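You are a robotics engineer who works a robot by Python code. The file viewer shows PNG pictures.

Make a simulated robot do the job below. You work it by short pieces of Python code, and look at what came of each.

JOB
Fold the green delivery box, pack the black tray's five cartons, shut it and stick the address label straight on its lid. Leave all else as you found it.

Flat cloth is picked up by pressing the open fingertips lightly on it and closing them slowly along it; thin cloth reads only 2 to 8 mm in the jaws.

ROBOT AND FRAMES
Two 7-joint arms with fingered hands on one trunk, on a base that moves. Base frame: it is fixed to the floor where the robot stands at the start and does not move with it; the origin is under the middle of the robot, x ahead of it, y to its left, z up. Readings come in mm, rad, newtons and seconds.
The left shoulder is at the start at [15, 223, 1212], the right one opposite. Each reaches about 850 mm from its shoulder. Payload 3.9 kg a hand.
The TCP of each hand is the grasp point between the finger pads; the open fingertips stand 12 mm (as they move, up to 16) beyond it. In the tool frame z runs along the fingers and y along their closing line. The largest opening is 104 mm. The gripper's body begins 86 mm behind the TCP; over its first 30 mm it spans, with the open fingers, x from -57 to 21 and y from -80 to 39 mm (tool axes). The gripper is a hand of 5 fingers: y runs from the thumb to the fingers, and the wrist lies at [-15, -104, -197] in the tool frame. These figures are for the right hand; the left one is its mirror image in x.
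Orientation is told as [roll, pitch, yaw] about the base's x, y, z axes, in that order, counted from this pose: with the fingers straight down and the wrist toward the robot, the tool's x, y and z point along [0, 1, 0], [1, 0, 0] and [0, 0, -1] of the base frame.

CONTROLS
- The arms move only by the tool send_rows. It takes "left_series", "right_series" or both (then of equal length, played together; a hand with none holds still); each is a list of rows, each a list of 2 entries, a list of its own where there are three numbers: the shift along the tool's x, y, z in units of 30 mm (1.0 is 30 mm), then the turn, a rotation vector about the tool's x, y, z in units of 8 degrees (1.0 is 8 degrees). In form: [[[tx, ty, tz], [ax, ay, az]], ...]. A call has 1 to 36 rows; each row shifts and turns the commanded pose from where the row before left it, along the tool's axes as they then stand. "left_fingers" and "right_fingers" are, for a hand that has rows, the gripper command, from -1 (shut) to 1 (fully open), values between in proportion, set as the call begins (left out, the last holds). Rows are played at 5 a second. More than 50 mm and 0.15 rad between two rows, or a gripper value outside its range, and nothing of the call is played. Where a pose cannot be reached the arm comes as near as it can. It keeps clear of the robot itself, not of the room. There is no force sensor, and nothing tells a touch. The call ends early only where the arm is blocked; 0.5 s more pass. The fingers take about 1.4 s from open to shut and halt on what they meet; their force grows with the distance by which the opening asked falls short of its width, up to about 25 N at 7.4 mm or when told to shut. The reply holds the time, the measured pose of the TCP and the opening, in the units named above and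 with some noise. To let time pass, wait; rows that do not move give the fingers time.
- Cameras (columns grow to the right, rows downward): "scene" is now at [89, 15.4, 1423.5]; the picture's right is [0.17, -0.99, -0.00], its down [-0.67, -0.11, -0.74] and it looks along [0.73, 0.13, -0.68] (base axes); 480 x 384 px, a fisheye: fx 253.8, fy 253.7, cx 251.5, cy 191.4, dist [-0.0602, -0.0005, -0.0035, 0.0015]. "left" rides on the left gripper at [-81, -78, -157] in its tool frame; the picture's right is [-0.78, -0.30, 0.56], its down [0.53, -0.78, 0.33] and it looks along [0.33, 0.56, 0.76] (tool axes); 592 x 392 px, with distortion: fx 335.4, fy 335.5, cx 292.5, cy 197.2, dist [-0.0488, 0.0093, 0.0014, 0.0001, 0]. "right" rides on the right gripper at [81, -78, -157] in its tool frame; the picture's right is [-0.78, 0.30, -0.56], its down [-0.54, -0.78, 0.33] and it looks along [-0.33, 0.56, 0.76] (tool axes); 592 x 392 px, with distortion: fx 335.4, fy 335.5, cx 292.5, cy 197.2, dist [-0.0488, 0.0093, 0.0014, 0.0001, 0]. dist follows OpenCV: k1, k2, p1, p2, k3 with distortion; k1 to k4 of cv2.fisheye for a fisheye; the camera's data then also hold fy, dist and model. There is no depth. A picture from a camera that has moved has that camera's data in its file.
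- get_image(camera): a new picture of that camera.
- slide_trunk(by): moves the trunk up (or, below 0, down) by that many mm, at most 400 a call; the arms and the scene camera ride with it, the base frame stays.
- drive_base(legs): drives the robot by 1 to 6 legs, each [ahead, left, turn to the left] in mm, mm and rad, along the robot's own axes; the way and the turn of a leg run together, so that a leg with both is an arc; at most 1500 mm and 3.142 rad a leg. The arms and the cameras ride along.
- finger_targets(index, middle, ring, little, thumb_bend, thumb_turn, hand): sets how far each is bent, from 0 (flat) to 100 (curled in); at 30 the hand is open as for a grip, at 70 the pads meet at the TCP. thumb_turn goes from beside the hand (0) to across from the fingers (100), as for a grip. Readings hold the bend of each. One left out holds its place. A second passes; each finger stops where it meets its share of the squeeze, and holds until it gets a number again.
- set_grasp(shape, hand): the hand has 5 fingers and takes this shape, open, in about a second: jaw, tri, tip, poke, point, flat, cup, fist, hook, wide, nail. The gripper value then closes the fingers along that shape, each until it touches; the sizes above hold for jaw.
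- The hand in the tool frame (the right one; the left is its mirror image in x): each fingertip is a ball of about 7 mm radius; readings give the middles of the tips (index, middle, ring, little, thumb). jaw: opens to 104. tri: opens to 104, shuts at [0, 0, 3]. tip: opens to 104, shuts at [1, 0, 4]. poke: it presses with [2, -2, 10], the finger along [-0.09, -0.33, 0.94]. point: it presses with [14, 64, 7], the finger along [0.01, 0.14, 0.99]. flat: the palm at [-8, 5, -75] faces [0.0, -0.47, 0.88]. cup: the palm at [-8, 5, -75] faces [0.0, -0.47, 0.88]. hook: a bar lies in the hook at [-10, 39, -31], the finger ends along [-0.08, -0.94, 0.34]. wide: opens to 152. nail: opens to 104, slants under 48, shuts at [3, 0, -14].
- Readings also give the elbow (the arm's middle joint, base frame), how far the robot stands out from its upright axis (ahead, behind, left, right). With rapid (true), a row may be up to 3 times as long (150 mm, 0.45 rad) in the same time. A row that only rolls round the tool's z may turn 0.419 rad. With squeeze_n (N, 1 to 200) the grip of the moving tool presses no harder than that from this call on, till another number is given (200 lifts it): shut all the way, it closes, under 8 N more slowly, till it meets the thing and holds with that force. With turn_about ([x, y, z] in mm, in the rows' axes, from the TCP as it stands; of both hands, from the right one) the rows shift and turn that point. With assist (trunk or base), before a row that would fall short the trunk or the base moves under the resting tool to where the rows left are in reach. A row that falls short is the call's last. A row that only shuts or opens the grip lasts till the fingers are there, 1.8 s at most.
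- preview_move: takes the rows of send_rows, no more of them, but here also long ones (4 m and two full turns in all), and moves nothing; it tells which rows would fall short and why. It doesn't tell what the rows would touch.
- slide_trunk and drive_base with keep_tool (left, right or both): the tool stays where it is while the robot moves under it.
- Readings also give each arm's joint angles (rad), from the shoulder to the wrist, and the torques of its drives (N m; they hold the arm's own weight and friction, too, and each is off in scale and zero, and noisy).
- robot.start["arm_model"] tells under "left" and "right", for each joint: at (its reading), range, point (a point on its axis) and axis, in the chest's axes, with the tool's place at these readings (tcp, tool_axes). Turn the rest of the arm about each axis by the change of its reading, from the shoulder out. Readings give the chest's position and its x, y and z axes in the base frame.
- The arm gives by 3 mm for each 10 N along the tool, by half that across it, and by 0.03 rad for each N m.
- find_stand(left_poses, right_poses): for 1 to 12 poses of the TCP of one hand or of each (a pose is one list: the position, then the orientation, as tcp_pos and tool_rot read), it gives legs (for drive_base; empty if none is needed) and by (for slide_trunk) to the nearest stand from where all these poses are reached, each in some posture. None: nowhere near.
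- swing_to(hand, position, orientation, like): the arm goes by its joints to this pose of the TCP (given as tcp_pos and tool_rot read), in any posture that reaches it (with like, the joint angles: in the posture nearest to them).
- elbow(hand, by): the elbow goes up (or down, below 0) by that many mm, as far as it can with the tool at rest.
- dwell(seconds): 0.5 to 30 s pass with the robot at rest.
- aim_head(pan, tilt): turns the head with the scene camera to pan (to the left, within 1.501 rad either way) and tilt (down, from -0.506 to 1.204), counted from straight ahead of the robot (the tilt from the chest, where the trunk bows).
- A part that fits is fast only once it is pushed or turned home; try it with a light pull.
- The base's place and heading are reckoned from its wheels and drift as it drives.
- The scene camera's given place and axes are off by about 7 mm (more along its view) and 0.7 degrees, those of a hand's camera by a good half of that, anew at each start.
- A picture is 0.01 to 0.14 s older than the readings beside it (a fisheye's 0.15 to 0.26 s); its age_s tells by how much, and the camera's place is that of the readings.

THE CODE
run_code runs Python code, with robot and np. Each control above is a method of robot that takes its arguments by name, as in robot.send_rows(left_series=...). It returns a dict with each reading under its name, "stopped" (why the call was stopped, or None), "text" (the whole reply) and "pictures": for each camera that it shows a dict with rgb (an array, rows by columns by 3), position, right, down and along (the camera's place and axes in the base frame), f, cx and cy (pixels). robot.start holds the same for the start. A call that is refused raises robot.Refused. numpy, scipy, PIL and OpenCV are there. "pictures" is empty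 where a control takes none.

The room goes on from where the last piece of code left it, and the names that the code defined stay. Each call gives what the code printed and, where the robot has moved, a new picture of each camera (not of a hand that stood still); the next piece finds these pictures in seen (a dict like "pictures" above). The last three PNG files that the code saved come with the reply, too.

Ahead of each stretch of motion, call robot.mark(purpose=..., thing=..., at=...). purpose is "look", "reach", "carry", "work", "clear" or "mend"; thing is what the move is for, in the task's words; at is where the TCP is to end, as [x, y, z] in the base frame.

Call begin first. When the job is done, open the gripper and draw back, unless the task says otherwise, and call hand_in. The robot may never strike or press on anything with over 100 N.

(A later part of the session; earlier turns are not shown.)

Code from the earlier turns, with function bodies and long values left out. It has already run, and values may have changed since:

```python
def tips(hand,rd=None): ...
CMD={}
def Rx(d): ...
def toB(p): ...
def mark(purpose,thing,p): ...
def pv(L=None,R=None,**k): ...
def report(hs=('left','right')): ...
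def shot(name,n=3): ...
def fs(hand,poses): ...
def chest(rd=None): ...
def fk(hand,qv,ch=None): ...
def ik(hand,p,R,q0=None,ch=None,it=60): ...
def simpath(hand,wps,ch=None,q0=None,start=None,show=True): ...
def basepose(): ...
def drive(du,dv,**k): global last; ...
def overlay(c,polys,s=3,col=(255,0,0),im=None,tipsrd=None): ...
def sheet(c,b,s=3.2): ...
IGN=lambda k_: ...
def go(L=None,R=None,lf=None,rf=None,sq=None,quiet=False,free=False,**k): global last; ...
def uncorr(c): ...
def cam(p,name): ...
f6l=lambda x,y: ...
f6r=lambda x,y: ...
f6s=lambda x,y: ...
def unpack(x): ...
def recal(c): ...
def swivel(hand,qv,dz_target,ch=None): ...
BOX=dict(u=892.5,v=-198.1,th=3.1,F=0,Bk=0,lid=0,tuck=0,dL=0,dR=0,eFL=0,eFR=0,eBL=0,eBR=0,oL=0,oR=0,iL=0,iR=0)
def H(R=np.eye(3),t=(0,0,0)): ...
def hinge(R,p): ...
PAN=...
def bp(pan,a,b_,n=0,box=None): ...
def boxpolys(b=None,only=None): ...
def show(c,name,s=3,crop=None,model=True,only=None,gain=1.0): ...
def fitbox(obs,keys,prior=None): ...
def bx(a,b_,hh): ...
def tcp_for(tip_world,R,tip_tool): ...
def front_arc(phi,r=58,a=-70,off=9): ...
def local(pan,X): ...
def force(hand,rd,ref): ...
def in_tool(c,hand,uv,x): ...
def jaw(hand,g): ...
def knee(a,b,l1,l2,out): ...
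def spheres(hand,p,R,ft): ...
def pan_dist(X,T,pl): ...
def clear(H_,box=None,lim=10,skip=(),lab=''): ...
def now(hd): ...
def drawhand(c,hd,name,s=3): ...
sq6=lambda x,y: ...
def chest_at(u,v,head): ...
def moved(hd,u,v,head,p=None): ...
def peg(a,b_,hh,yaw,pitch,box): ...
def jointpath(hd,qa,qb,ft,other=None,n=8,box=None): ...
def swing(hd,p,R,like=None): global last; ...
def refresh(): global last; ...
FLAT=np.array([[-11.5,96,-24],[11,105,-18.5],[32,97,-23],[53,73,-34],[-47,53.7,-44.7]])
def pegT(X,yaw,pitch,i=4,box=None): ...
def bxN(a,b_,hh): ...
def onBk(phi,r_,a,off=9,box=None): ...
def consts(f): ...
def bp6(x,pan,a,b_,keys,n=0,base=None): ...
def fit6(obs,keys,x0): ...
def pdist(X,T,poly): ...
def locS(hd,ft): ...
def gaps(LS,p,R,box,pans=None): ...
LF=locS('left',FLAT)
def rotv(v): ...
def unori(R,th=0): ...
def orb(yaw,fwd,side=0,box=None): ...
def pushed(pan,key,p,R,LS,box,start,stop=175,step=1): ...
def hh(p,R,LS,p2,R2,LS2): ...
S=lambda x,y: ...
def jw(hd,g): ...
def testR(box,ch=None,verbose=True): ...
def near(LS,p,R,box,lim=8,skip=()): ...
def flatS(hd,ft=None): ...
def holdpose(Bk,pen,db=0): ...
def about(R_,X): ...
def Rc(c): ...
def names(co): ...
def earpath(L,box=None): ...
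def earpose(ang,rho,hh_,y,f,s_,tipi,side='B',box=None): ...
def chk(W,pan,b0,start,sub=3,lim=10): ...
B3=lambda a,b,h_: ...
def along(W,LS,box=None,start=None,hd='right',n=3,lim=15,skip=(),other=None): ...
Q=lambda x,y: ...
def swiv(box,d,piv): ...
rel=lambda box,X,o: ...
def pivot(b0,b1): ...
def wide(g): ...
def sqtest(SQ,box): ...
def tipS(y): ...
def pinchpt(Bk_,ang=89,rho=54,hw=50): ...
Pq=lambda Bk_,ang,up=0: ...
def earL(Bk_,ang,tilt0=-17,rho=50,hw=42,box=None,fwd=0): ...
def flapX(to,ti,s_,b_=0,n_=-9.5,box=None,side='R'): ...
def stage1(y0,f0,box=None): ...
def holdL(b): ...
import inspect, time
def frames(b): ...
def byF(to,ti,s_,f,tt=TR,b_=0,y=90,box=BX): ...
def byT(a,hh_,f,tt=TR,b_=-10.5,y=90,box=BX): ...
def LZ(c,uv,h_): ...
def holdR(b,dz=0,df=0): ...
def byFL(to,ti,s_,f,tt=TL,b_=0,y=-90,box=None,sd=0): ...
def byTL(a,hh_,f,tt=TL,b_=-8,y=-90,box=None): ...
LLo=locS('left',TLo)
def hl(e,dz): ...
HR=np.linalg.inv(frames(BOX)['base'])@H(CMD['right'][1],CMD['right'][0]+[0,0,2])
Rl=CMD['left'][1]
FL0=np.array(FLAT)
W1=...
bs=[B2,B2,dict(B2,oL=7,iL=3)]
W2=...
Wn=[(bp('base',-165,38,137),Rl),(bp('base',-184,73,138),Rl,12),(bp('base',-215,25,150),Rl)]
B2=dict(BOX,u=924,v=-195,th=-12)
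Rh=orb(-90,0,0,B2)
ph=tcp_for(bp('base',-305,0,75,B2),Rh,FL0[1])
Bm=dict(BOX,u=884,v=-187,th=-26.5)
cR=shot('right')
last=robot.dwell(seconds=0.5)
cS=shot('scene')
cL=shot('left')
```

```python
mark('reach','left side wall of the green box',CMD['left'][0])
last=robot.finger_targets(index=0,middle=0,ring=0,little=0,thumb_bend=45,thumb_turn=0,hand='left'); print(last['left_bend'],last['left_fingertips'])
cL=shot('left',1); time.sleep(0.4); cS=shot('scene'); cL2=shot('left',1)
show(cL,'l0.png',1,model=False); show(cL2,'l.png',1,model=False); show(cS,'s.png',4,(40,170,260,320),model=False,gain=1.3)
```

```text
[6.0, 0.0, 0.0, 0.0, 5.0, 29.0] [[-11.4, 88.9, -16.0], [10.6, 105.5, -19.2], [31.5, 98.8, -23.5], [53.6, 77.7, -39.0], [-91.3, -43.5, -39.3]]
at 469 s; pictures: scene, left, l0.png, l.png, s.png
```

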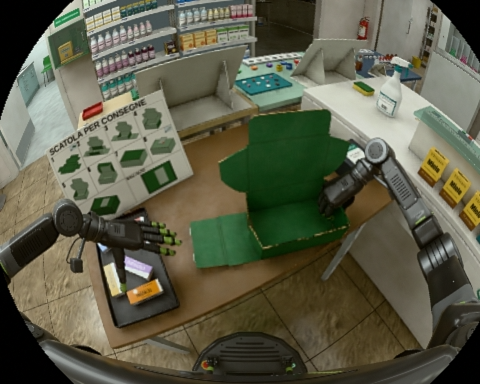

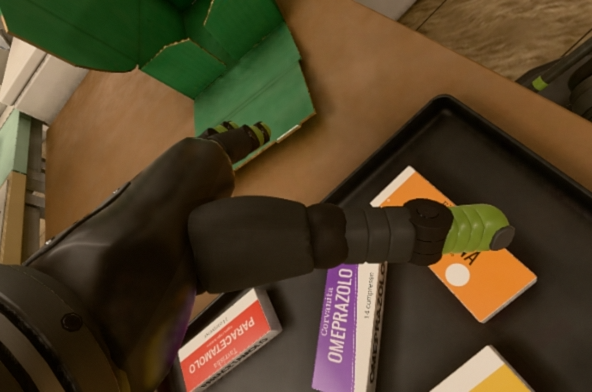

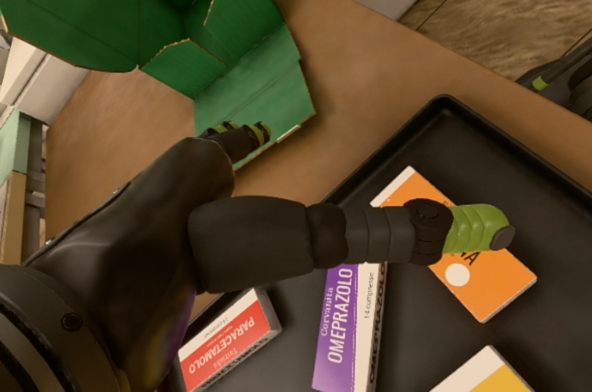

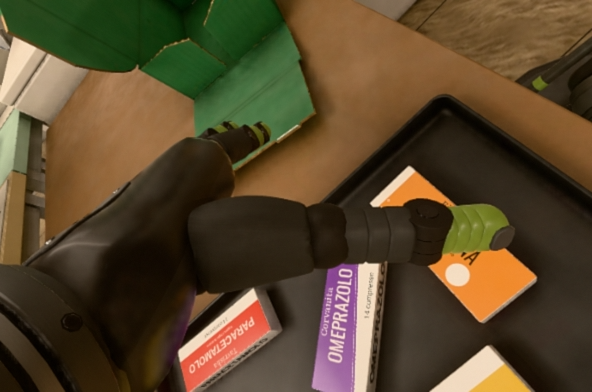

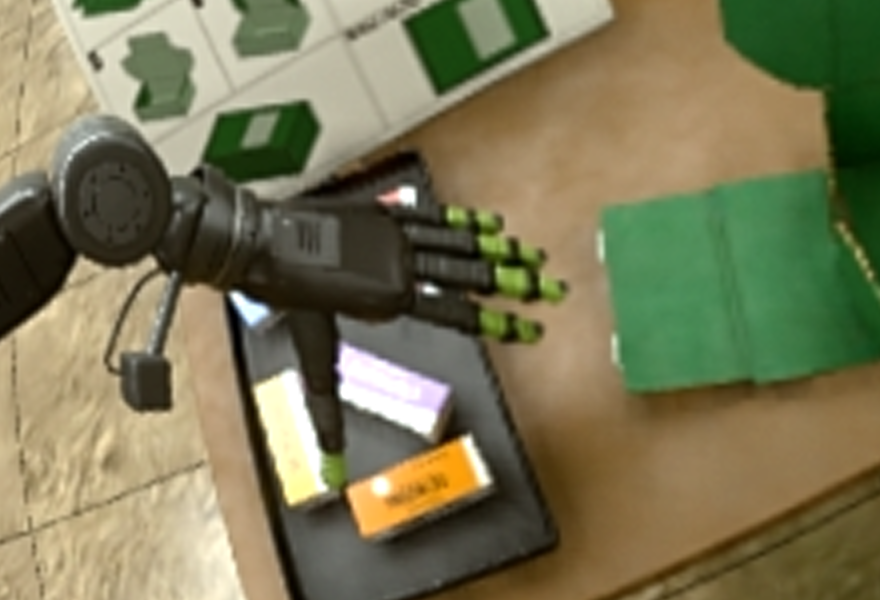

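```python
cL=shot('left'); cR=shot('right')
fitbox([(cL,'base',-116.5,76,(195,97.5)),(cL,'oL',-194,-77.4,(302,59)),(cL,'iL',-278,-70.5,(315,113)),(cS,'iL',-278,70.5,(40+600/4,170+207/4)),(cS,'iL',-278,-70.5,(40+627/4,170+391/4)),(cR,'oR',116.5,-77.4,Q(349,462))],['u','v','th','oL'])
B2=dict(BOX); FL0=np.array(last['left_fingertips']); LF0=locS('left',FL0)
TRs=np.array(last['right_fingertips']); LRs=locS('right',TRs)
pr,Rr=CMD['right']; piv=pr+Rr@[0,-7,2]
for df in(0,6,9,12):
    R_=Rr@Rx(df); p=piv-R_@[0,-7,2]; X=LRs[0]@R_.T+p; Xb=np.array([local('base',x) for x in X]); d=np.hypot(np.maximum(np.abs(Xb[:,0]-113)-5.5,0),np.maximum(Xb[:,2]-81,0))-LRs[1]; m=Xb[:,2]>70; i=np.where(m)[0][d[m].argmin()]; print(df,'fold gap',d[i].round(1),LRs[2][i],Xb[i].round())
print([local('base',t).round(1).tolist() for t in tips('right')])
def flatw(X,f,sd): R_=orb(-90,f,sd,B2); return (tcp_for(bp('base',*X,B2),R_,FL0[1]),R_)
for sd in(-7,7):
    w_=flatw((-290,0,6.5),0,sd); print(sd,[local('base',w_[0]+w_[1]@t).round(1).tolist() for t in FL0])
```

```text
{'u': 926.1, 'v': -190.8, 'th': -15.8, 'oL': 4.0} res [-0.7  1.8 -1.8 -2.1  0.4  0.9 -0.3  0.8 -0.5  1.  -0.5 -0.1]
0 fold gap 8.0 Tp [138. -11.  89.]
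6 fold gap 2.1 Tp [133. -11.  85.]
9 fold gap -0.7 Tp [130. -11.  86.]
12 fold gap -3.4 Tp [126. -11.  86.]
[[105.8, -18.4, 24.0], [105.0, -2.3, 25.2], [102.9, 14.2, 24.9], [98.7, 30.2, 35.7], [124.5, -10.1, 21.4]]
-7 [[-306.6, -22.2, 6.0], [-290.0, -0.0, 6.5], [-296.7, 21.3, 8.2], [-317.8, 45.1, 20.9], [-439.0, -98.7, 38.9]]
7 [[-306.6, -21.4, 0.6], [-290.0, -0.0, 6.5], [-296.7, 20.2, 13.3], [-317.8, 40.3, 31.4], [-439.0, -103.6, 14.0]]
at 469 s; pictures: none, as the robot has not moved
```

```python
R_=Rr@Rx(8); wr=(piv-R_@[0,-7,2]+[0,0,-3],R_)
W1=[flatw((-300,0,34),0,-7),flatw((-293,0,7),0,-7)+(12,),flatw((-262,0,7),2,-7)+(10,)]
W1b=[byFL(to,ti,s_,f,FL0,box=B2,sd=sd)[0] for to,ti,s_,f,sd in((16,12,58,8,-5),(34,24,56,16,-3),(54,30,55,26,0),(70,32,55,34,0))]
along([w_[:2] for w_ in W1]+W1b[:1],LF0,hd='left',n=1,lim=12)
mark('reach','left side wall of the green box',W1[-1][0])
go(L=W1,R=[wr]*3,v=18,w=4)
mark('work','left side wall of the green box',W1b[0][0])
go(L=W1b[:1],v=14); report(['right'])
BOX.update(oL=16,iL=12)
cS=shot('scene'); cL=shot('left')
show(cL,'l.png',2,gain=1.4); show(cS,'s.png',4,(40,90,380,320),gain=1.3)
```

```text
* [-409.  -43.   56.] {} 
* [-405.  -13.   16.] {} 
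* [-398.  -13.  -11.] {'iL': (8.1, 'Mtip'), 'table': (1, 'Itip'), 'tray': (8, 'Ttip')} 
* [-367.  -13.  -14.] {'iL': (-5.8, 'Rtip'), 'table': (1, 'Itip'), 'tray': (3, 'Ttip')} 
* [-352.  -12.    9.] {} 
left at [ 568.6 -102.5  805.3] err [-1.   0.8 -2.3] rot err [-0.1  0.2  0.2] w 134.9 elbow [ 216.9 -183.7 1060.8] tq [10.41, 9.21, 5.81, 2.75, 0.61, 0.3, 0.03]
right at [1024.9 -232.7  844.2] err [-2.5 -1.6  2.5] rot err [ 0.1  0.1 -0.2] w 9.3 elbow [1047.9 -532.6 1027.8] tq [17.35, 3.41, 5.29, 3.71, 0.21, 0.15, -0.12]
left at [ 583.  -106.   830.9] err [-0.8  0.6 -0.2] rot err [ 0.2 -0.   0.1] w 133.6 elbow [ 206.8 -189.1 1063.8] tq [9.73, 8.94, 5.98, 2.56, 0.74, 0.27, 0.07]
right at [1025.2 -232.8  844.2] err [-2.2 -1.6  2.5] rot err [ 0.2  0.3 -0.2] w 9.3 elbow [1047.9 -532.6 1027.8] tq [16.82, 3.26, 5.74, 3.45, 0.33, 0.23, -0.03]
at 473 s; pictures: scene, right, left, l.png, s.png
```

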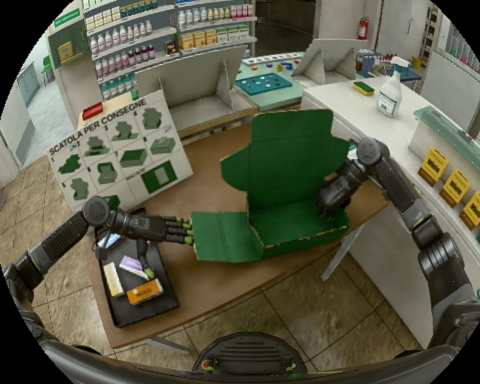

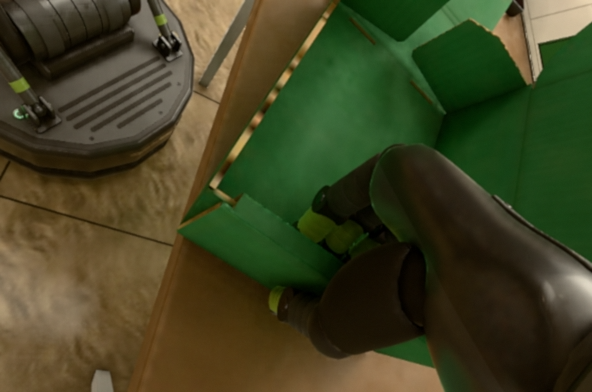

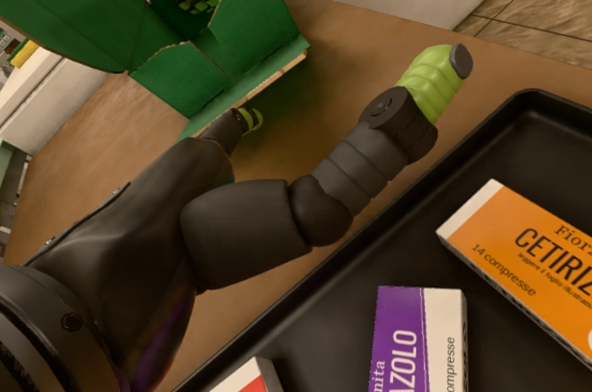

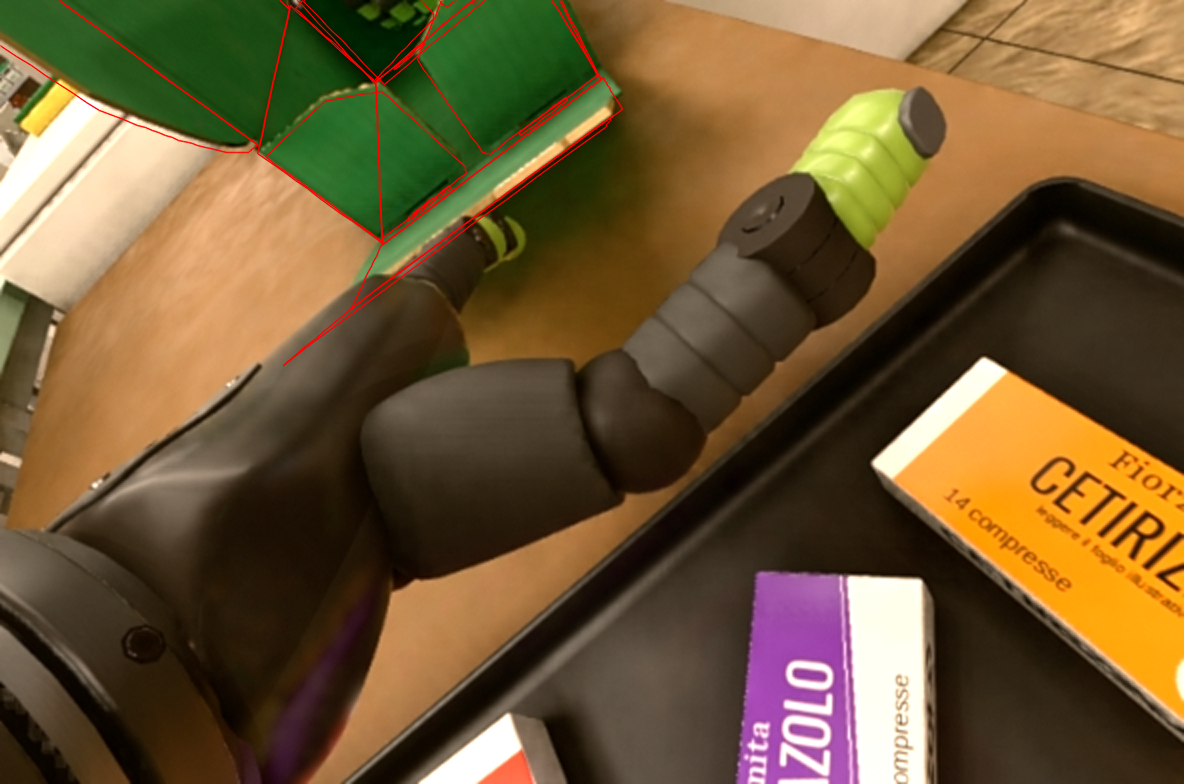

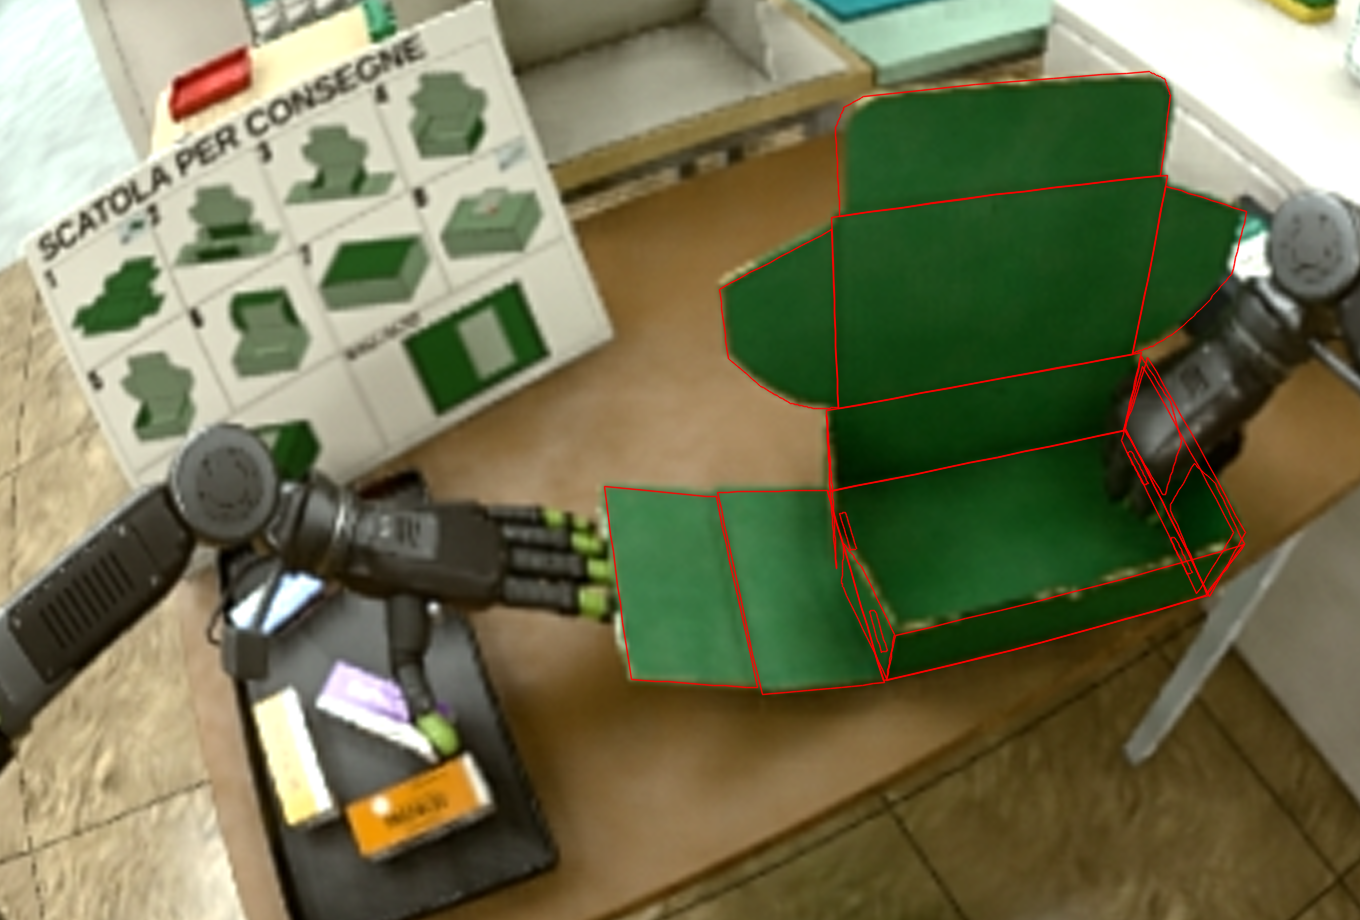

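```python
FL0=np.array(last['left_fingertips']); LF0=locS('left',FL0); print(FL0)
W1b=[]
for to,ti,s_,f,sd in((34,24,56,16,-3),(54,30,55,26,0),(72,32,55,34,0)):
    w_,b=byFL(to,ti,s_,f,FL0,box=B2,sd=sd); W1b.append(w_); print(near(LF0,*w_,b,20))
mark('work','left side wall of the green box',W1b[-1][0])
go(L=W1b,v=16); report(['right'])
BOX.update(oL=72,iL=32)
cS=shot('scene'); cL=shot('left'); cR=shot('right')
show(cL,'l.png',2,gain=1.4); show(cS,'s.png',5,(120,90,380,310),gain=1.3); show(cR,'r.png',2,gain=1.4,model=False)
```

```text
[[ -11.8   95.9  -24.5]
 [  10.4  107.   -19.8]
 [  31.5   98.8  -23.5]
 [  53.1   75.7  -37. ]
 [-103.    -9.3  -78. ]]
{'iL': (1.7, 'Mtip')}
{'iL': (1.7, 'Mtip')}
{'iL': (1.7, 'Mtip')}
left at [ 716.  -141.3  879.2] err [-1.6  1.4  0. ] rot err [-0.  -0.1  0.2] w 134.5 elbow [ 257.1 -202.5  998.4] tq [10.78, 7.35, 5.32, 3.58, 0.72, 0.6, 0.12]
right at [1024.8 -232.3  844.1] err [-2.6 -1.2  2.4] rot err [ 0.1  0.1 -0.3] w 9.0 elbow [1049.1 -528.9 1025. ] tq [17.81, 3.5, 5.09, 3.23, 0.26, 0.0, -0.06]
at 476 s; pictures: scene, left, l.png, s.png, r.png
```

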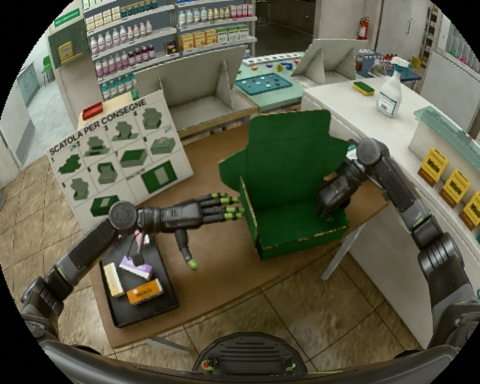

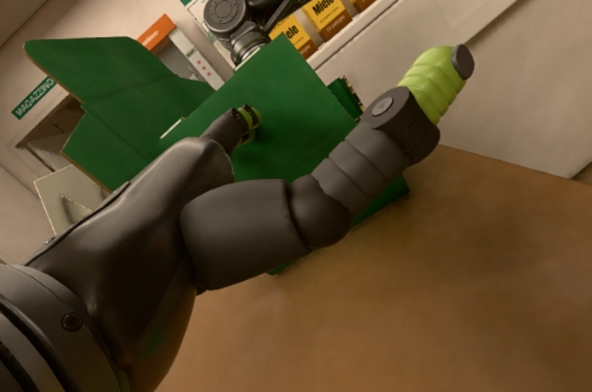

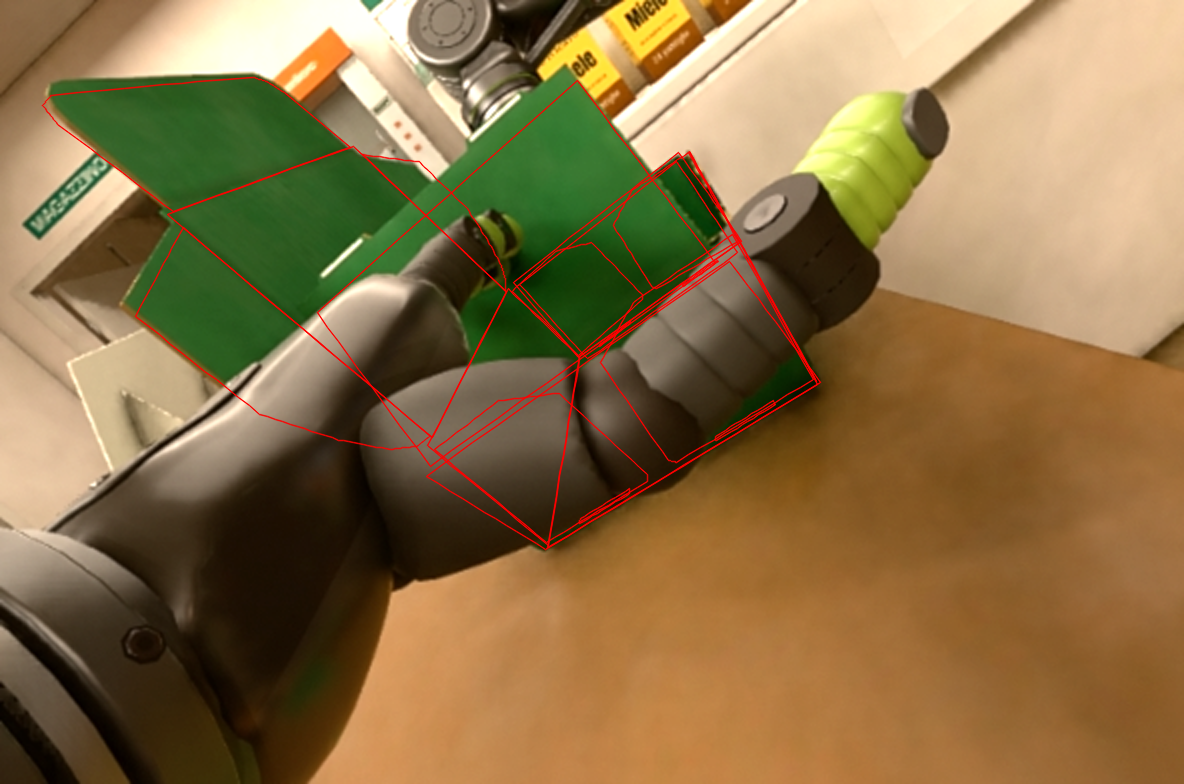

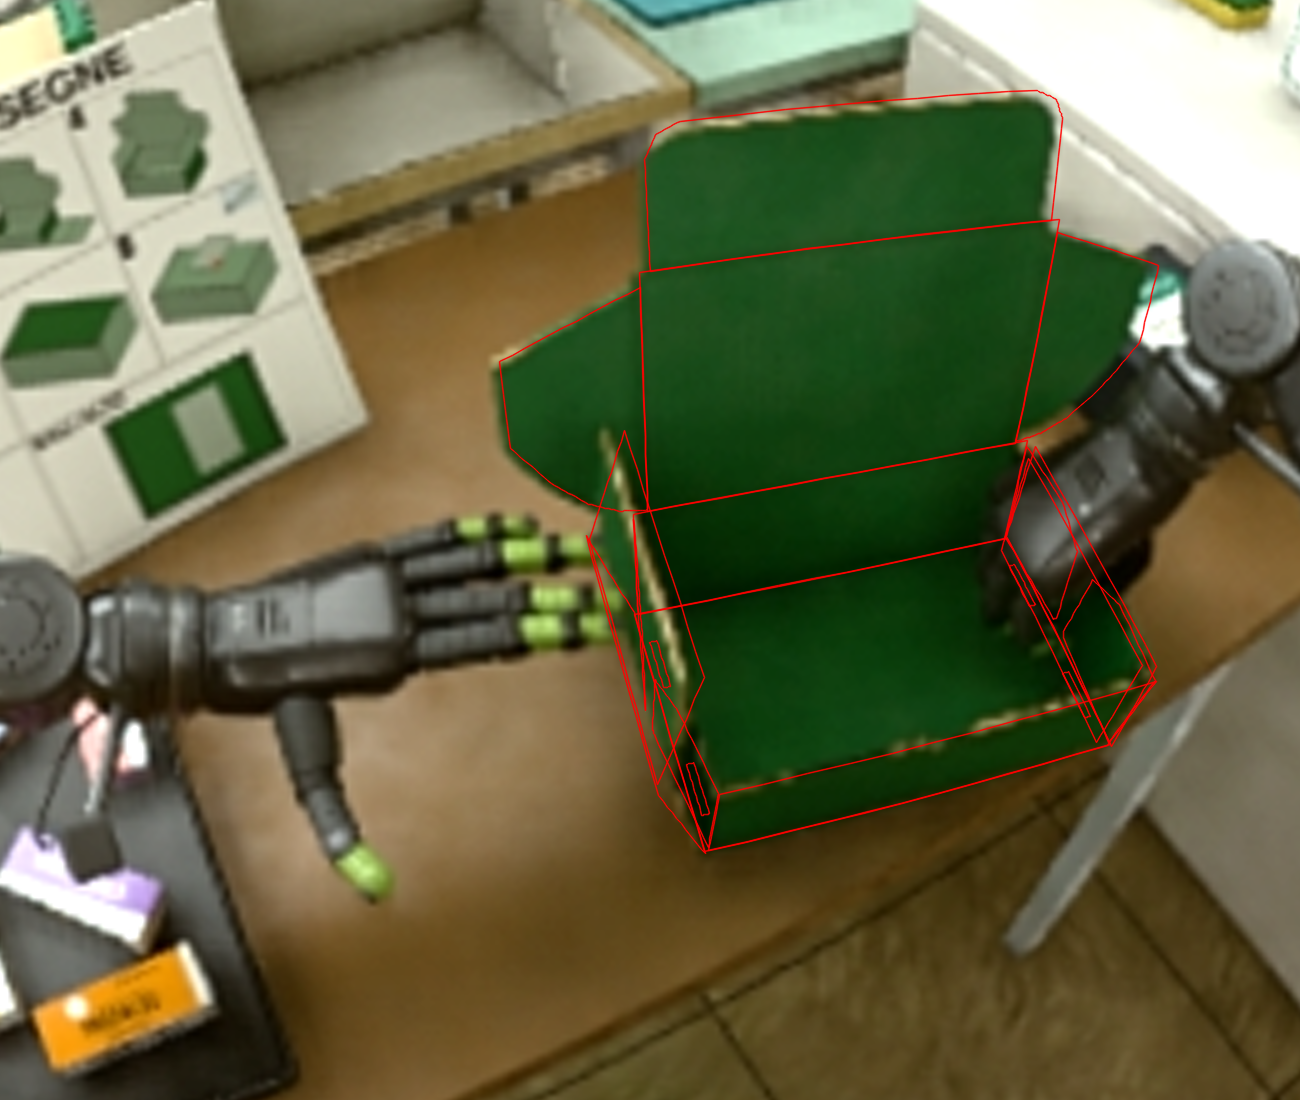

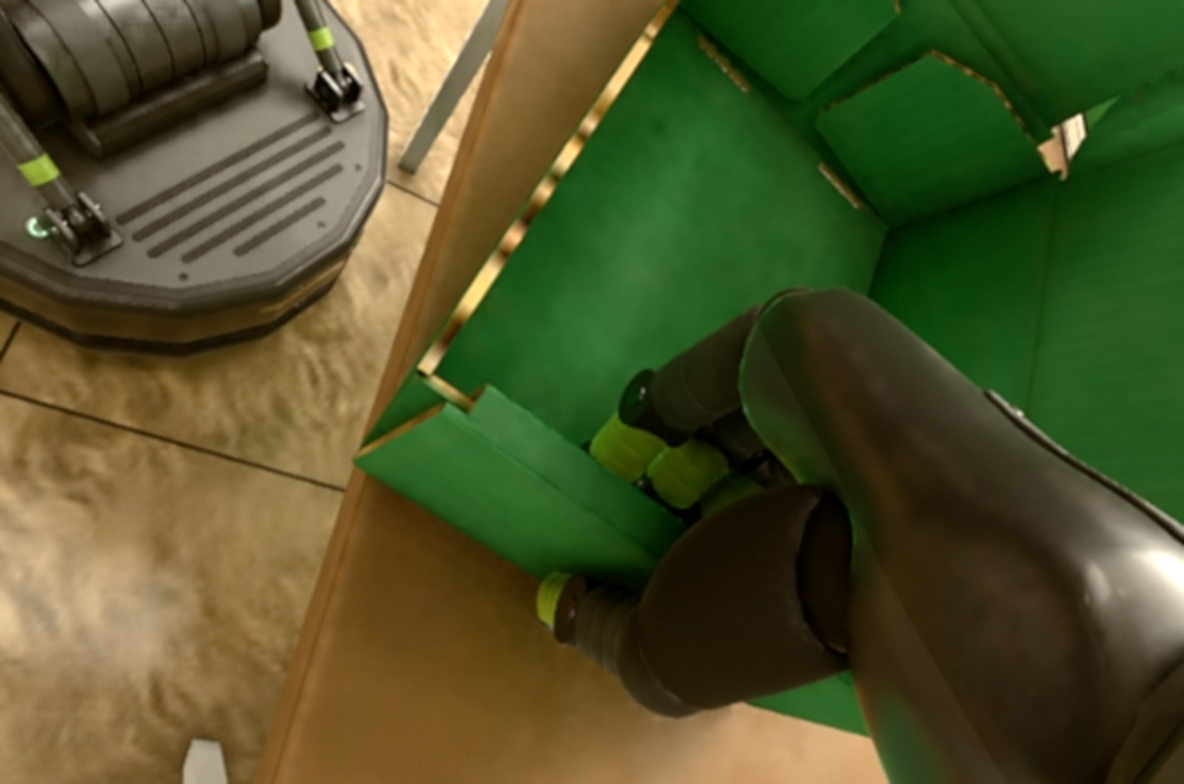

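```python
gL=-0.19
p,R_=CMD['left']; R2=orb(-90,40,0,B2); p2=p+frames(B2)['base'][:3,:3]@[8,4,8]
mark('work','left side wall of the green box',p2)
go(L=[(p2,R2)],lf=gL,v=2,w=1); print(last['left_bend'],last['left_fingertips'])
cS=shot('scene'); cL=shot('left')
show(cL,'l.png',2,gain=1.4,model=False); show(cS,'s.png',5,(120,90,380,310),gain=1.3,model=False)
```

```text
left at [ 725.1 -141.   888.1] err [-1.2  0.   0.9] rot err [-0.2 -0.   0.2] w 41.1 elbow [ 265.1 -212.3  980.6] tq [10.82, 6.99, 5.55, 4.0, 0.88, 0.22, 0.0]
[54.0, 53.0, 54.0, 54.0, 55.0, 100.0] [[-5.9, 28.7, 3.8], [11.6, 29.0, 4.2], [27.1, 29.3, -0.1], [42.8, 30.5, -12.0], [0.4, -29.9, 1.8]]
at 478 s; pictures: scene, left, l.png, s.png
```

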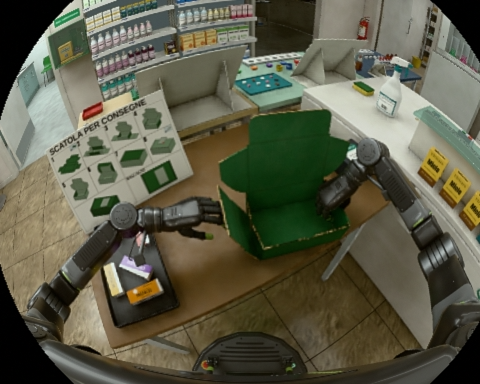

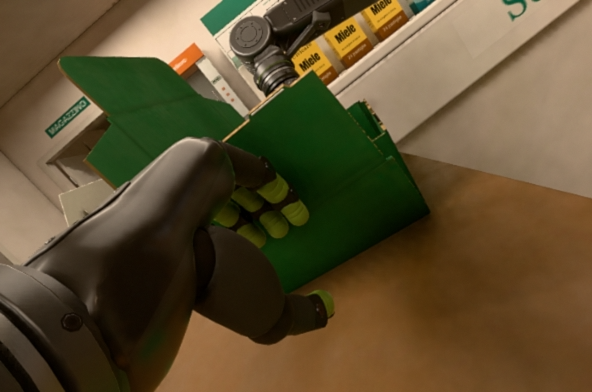

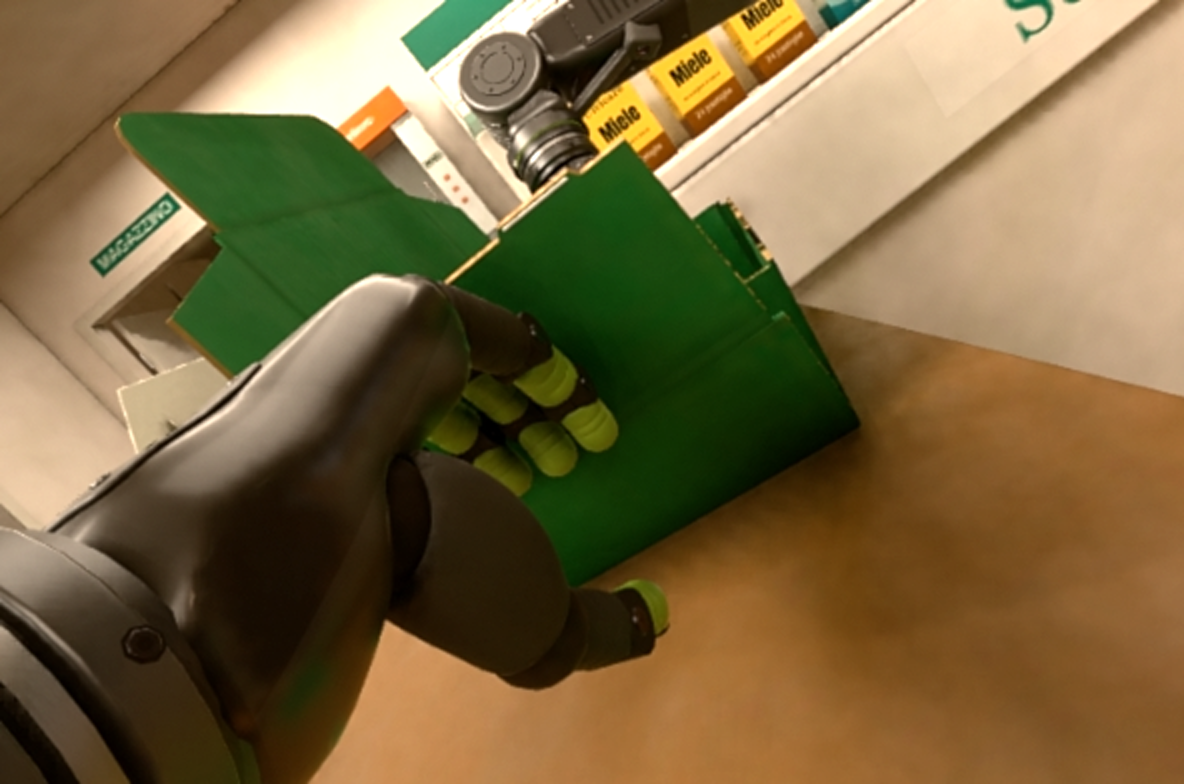

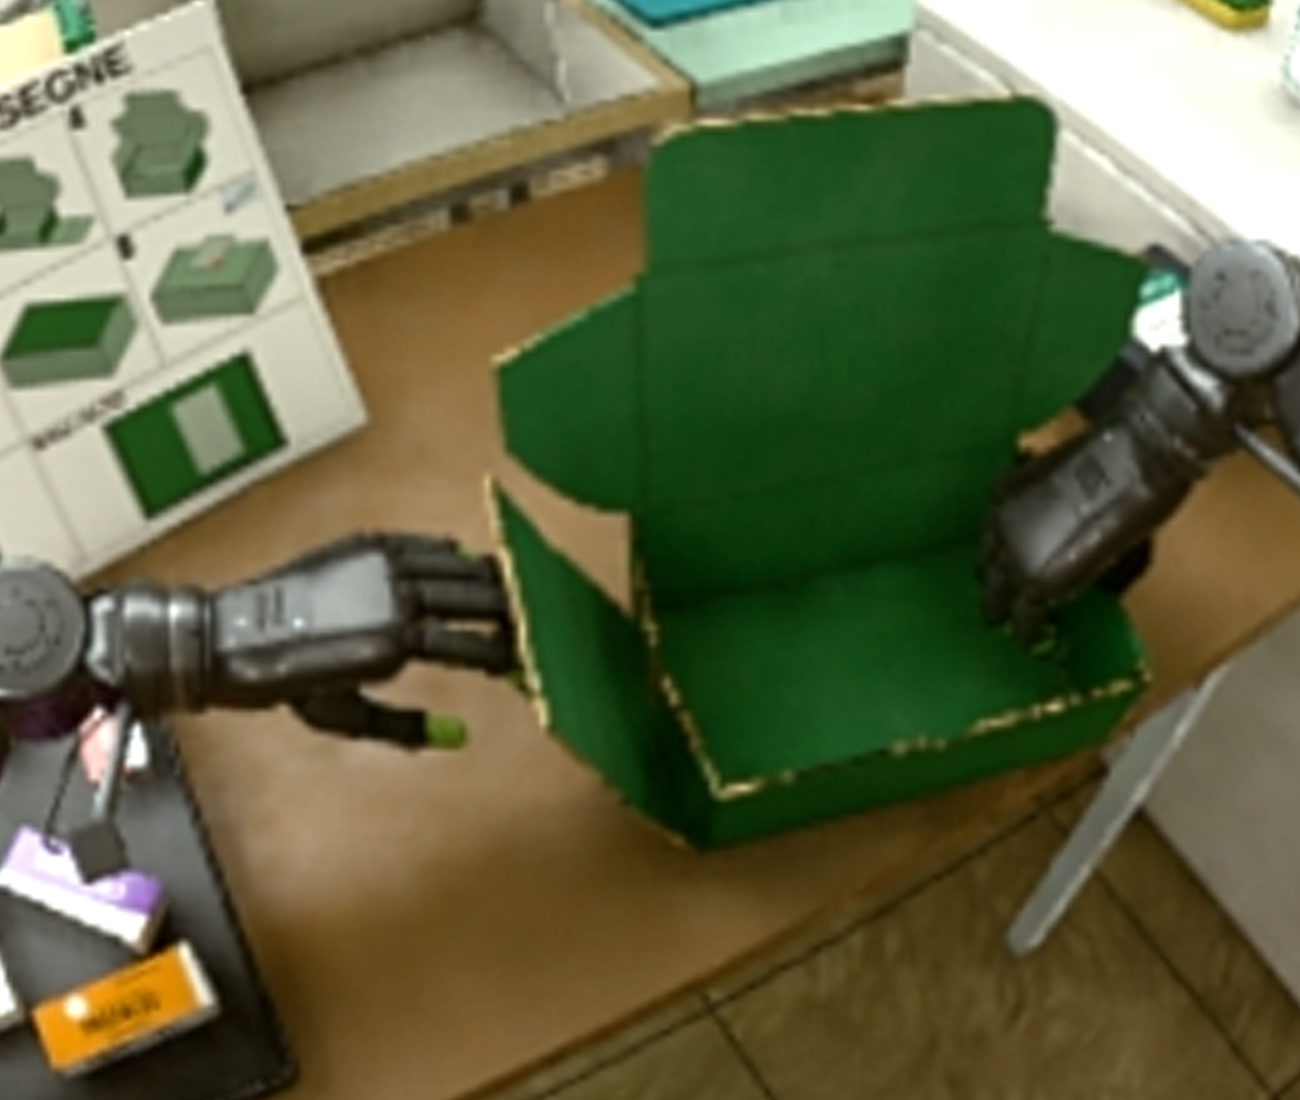

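```python
cR=shot('right'); BOX.update(oL=60,iL=8)
fitbox([(cL,'oL',-116.5,-77.4,Q(859,426)),(cL,'iL',-278,-70.5,Q(624,142)),(cL,'oL',-194,-77.4,Q(785,314)),(cL,'F',-114.5,-152,Q(773,261)),(cS,'base',-116.5,-76,S(706,850)),(cR,'oR',116.5,-77.4,Q(356,461)),(cR,'base',-116.5,76,Q(886,229)),(cS,'iL',-278,70.5,S(490,480)),(cS,'F',-114.5,-152,S(722,796))],['u','v','th','oL','iL','F'])
B2=dict(BOX); TL=np.array(last['left_fingertips']); LTL=locS('left',TL)
WA=[byFL(to,ti,s_,f,TL,box=B2)[0] for to,ti,s_,f in((66,9,37,48),(78,15,40,53),(86,24,40,55),(88,38,38,54))]+[byTL(127,66,47,TL,b_=-10,box=B2),byTL(126,66,32,TL,b_=-10,box=B2)]
for w_ in WA: print(local('base',w_[0]+w_[1]@TL[1]).round(),local('base',w_[0]+w_[1]@TL[4]).round(),near(LTL,*w_,B2,25,skip=('iL','oL','eFL','eBL')))
pv(L=WA)
mark('work','left side wall of the green box',WA[-1][0])
go(L=WA,v=13,w=4); report(['right'])
BOX.update(oL=89,iL=78,eBL=90,eFL=90)
cS=shot('scene'); cL=shot('left'); cR=shot('right')
show(cL,'l.png',2,gain=1.4); show(cS,'s.png',5,(120,90,380,310),gain=1.3); show(cR,'r.png',4,(290,0,592,180),gain=1.8,model=False)
```

```text
{'u': 926.2, 'v': -190.0, 'th': -14.9, 'oL': 64.0, 'iL': 2.0, 'F': 83.7} res [ 1.4 -0.5  1.4 -0.2 -0.6  0.4  1.7  3.2  0.1  0.4  0.8 -0.1 -1.2  2.7 -0.1 -1.9  0.1  0.1]
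[-168.    0.  108.] [-209.  -11.   66.] {}
[-140.   -0.  120.] [-177.  -11.   75.] {}
[-116.    0.  122.] [-152.  -11.   75.] {}
[-103.    0.  118.] [-139.  -11.   71.] {}
[-85.   1. 107.] [-127.  -10.   66.] {}
[-75.   1.  95.] [-126.  -10.   66.] {}
9 rows: ['every row is in reach']
left at [ 824.7 -171.4  904.6] err [-0.7  2.5 -0.8] rot err [ 0.1 -0.1  0.1] w 43.8 elbow [ 343.8 -160.9 1007. ] tq [12.5, 3.87, 5.06, 3.02, 0.11, 0.52, 0.01]
right at [1026.5 -231.9  843.6] err [-0.9 -0.8  1.9] rot err [ 0.2  0.1 -0.2] w 8.6 elbow [1049.4 -529.3 1027.1] tq [17.6, 3.28, 5.27, 2.86, 0.27, 0.07, -0.09]
at 482 s; pictures: scene, left, l.png, s.png, r.png
```

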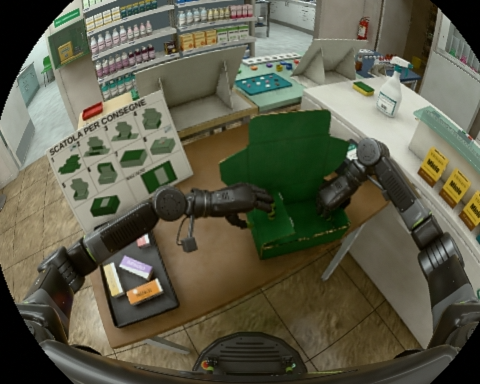

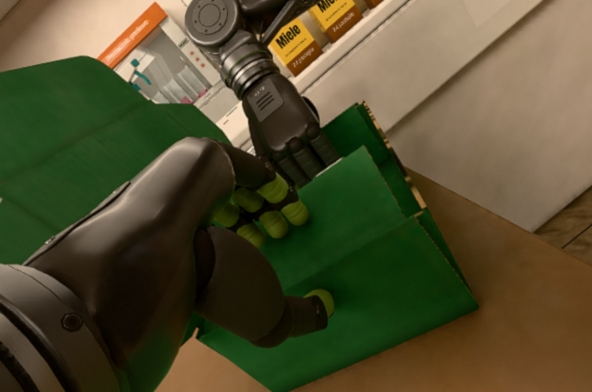

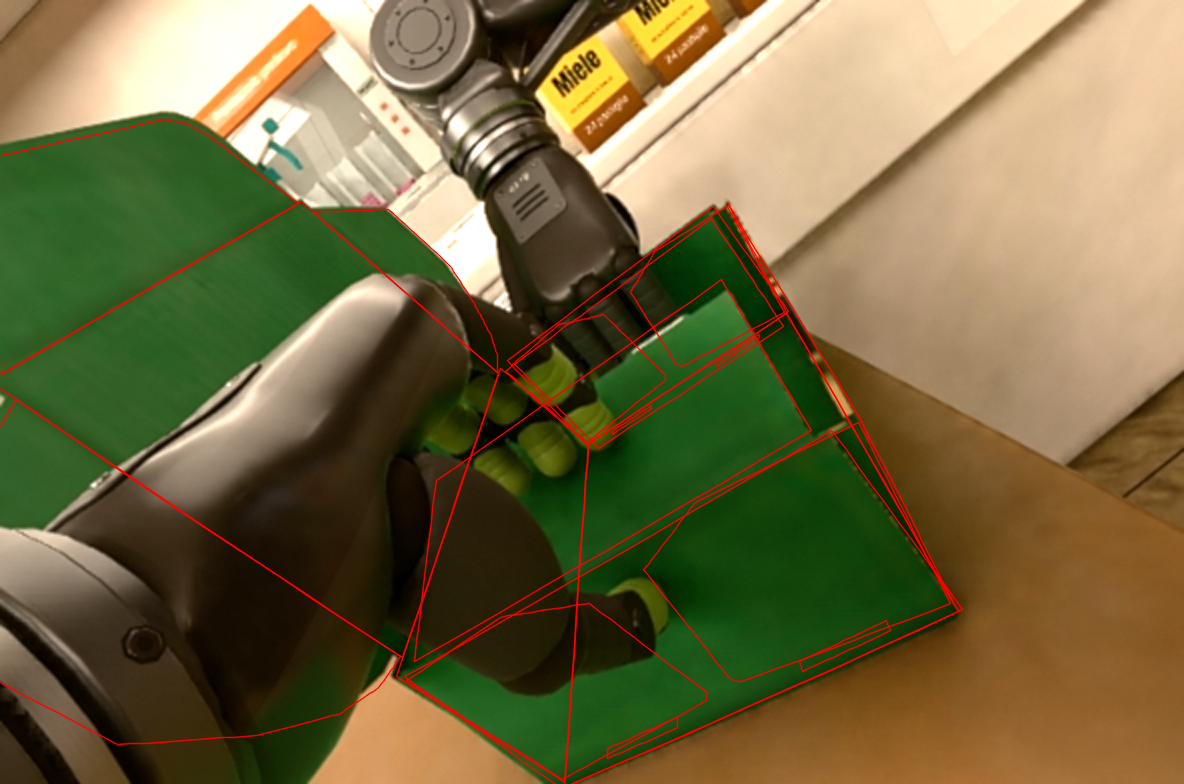

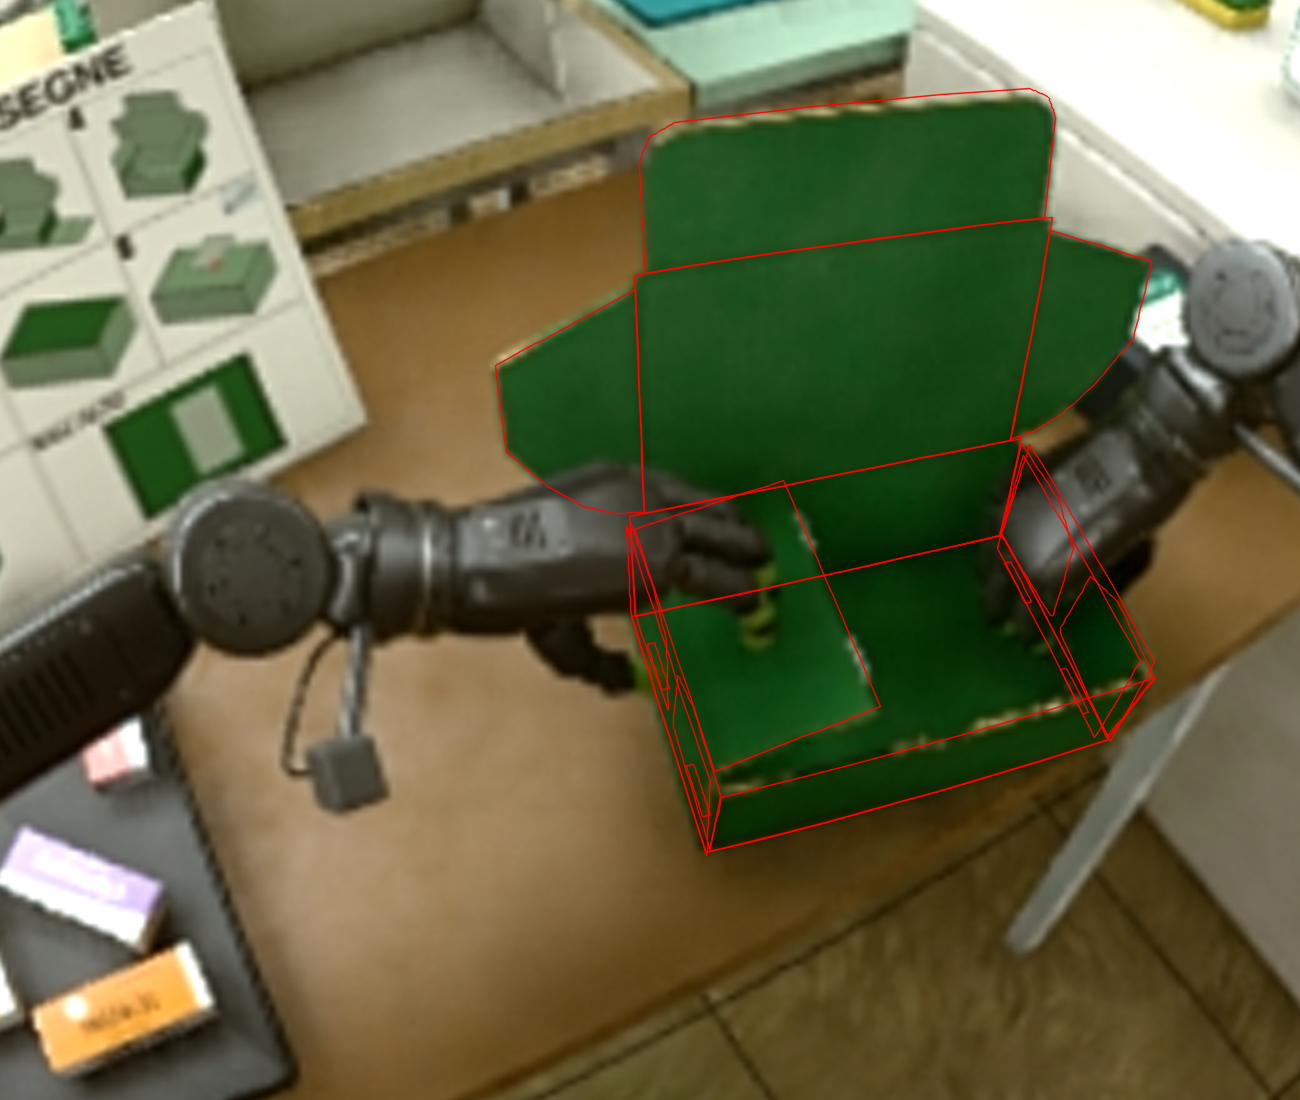

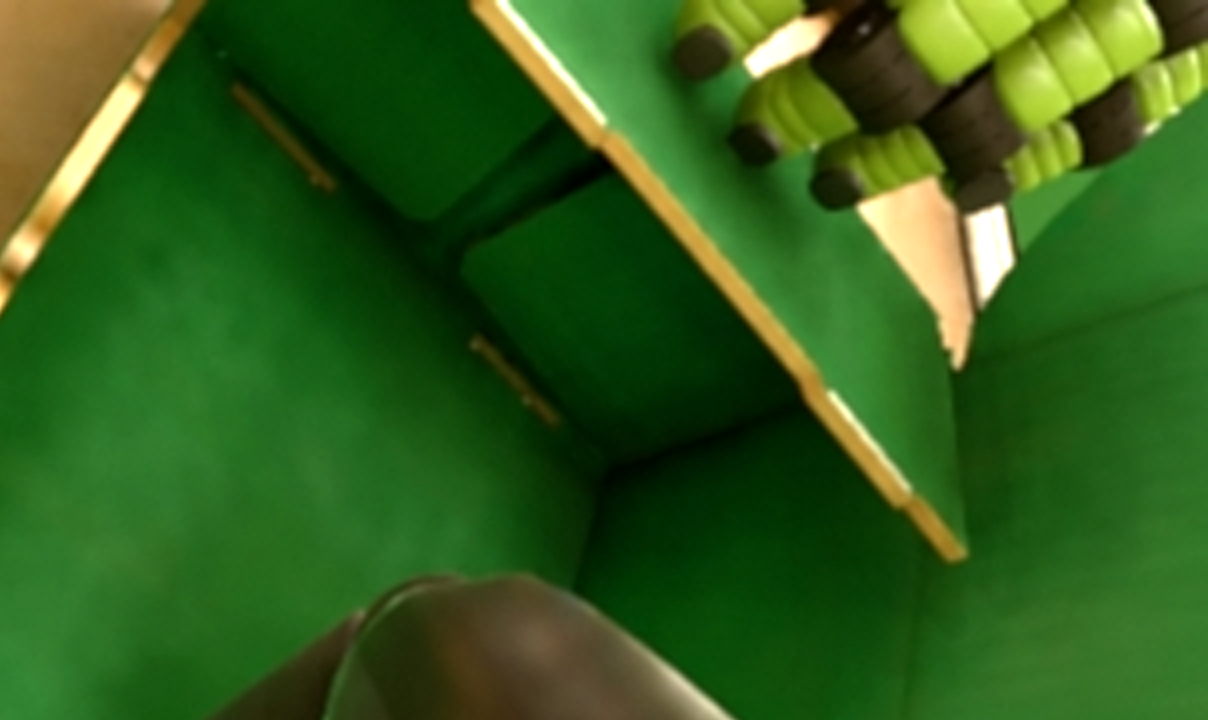

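```python
TRs=np.array(last['right_fingertips']); LRs=locS('right',TRs)
WB=[byTL(125.5,66,14,TL,b_=-10,box=B2),byTL(125.5,66,-4,TL,b_=-10,box=B2),byTL(126,64,-19,TL,b_=-10,box=B2),byTL(126.5,54,-21,TL,b_=-10,box=B2)]
for w_ in WB:
    b=dict(B2,oL=90); r_=pushed('iL','iL',*w_,LTL,b,0,175); b['iL']=r_[0]; print(r_,near(LTL,*w_,b,14,skip=('eFL','eBL')),hh(*w_,LTL,*CMD['right'],LRs))
pv(L=WB)
mark('work','left side wall of the green box',WB[-1][0])
go(L=WB,v=10,w=4.5); report(['right'])
BOX.update(iL=r_[0],oL=90)
cS=shot('scene'); cR=shot('right'); cL=shot('left')
show(cL,'l.png',2,gain=1.4); show(cR,'r.png',4,(290,0,592,180),gain=1.8,model=False); print(last['left_fingertips'],last['left_joint angles'])
```

```text
(103, 'Mtip', [-242, 1, -8]) {'oL': (0.7, 'Ttip'), 'iL': (0.7, 'Mtip')} (110, 'Mp', 'Mp')
(123, 'Mtip', [-246, 1, -7]) {'oL': (0.7, 'Ttip'), 'iL': (0.5, 'Mtip')} (94, 'Mp', 'Mp')
(140, 'Mtip', [-251, 1, -7]) {'oL': (-0.7, 'Td'), 'iL': (0.3, 'Mtip')} (88, 'Mp', 'Mp')
(148, 'Mtip', [-259, 1, -7]) {'oL': (-2.3, 'Td'), 'iL': (0.3, 'Mtip')} (87, 'Mp', 'Mp')
10 rows: ['every row is in reach']
left at [ 829.1 -173.2  867.8] err [0.1 1.6 0.8] rot err [0.1 0.2 0.2] w 43.5 elbow [ 507.1 -121.5 1083.9] tq [15.11, 0.0, 5.65, 1.2, -0.17, 0.34, 0.0]
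right at [1026.6 -231.9  843.5] err [-0.8 -0.8  1.8] rot err [ 0.3  0.4 -0. ] w 8.6 elbow [1047.2 -531.7 1027.5] tq [17.42, 3.33, 5.55, 2.92, 0.06, 0.11, -0.05]
[[-5.9, 28.7, 3.8], [11.6, 29.0, 4.2], [27.1, 29.3, -0.1], [42.8, 30.5, -12.0], [-0.3, -29.1, 2.1]] [1.176, 0.225, -1.386, 1.485, 1.19, -1.342, -0.103]
at 485 s; pictures: scene, left, l.png, r.png
```

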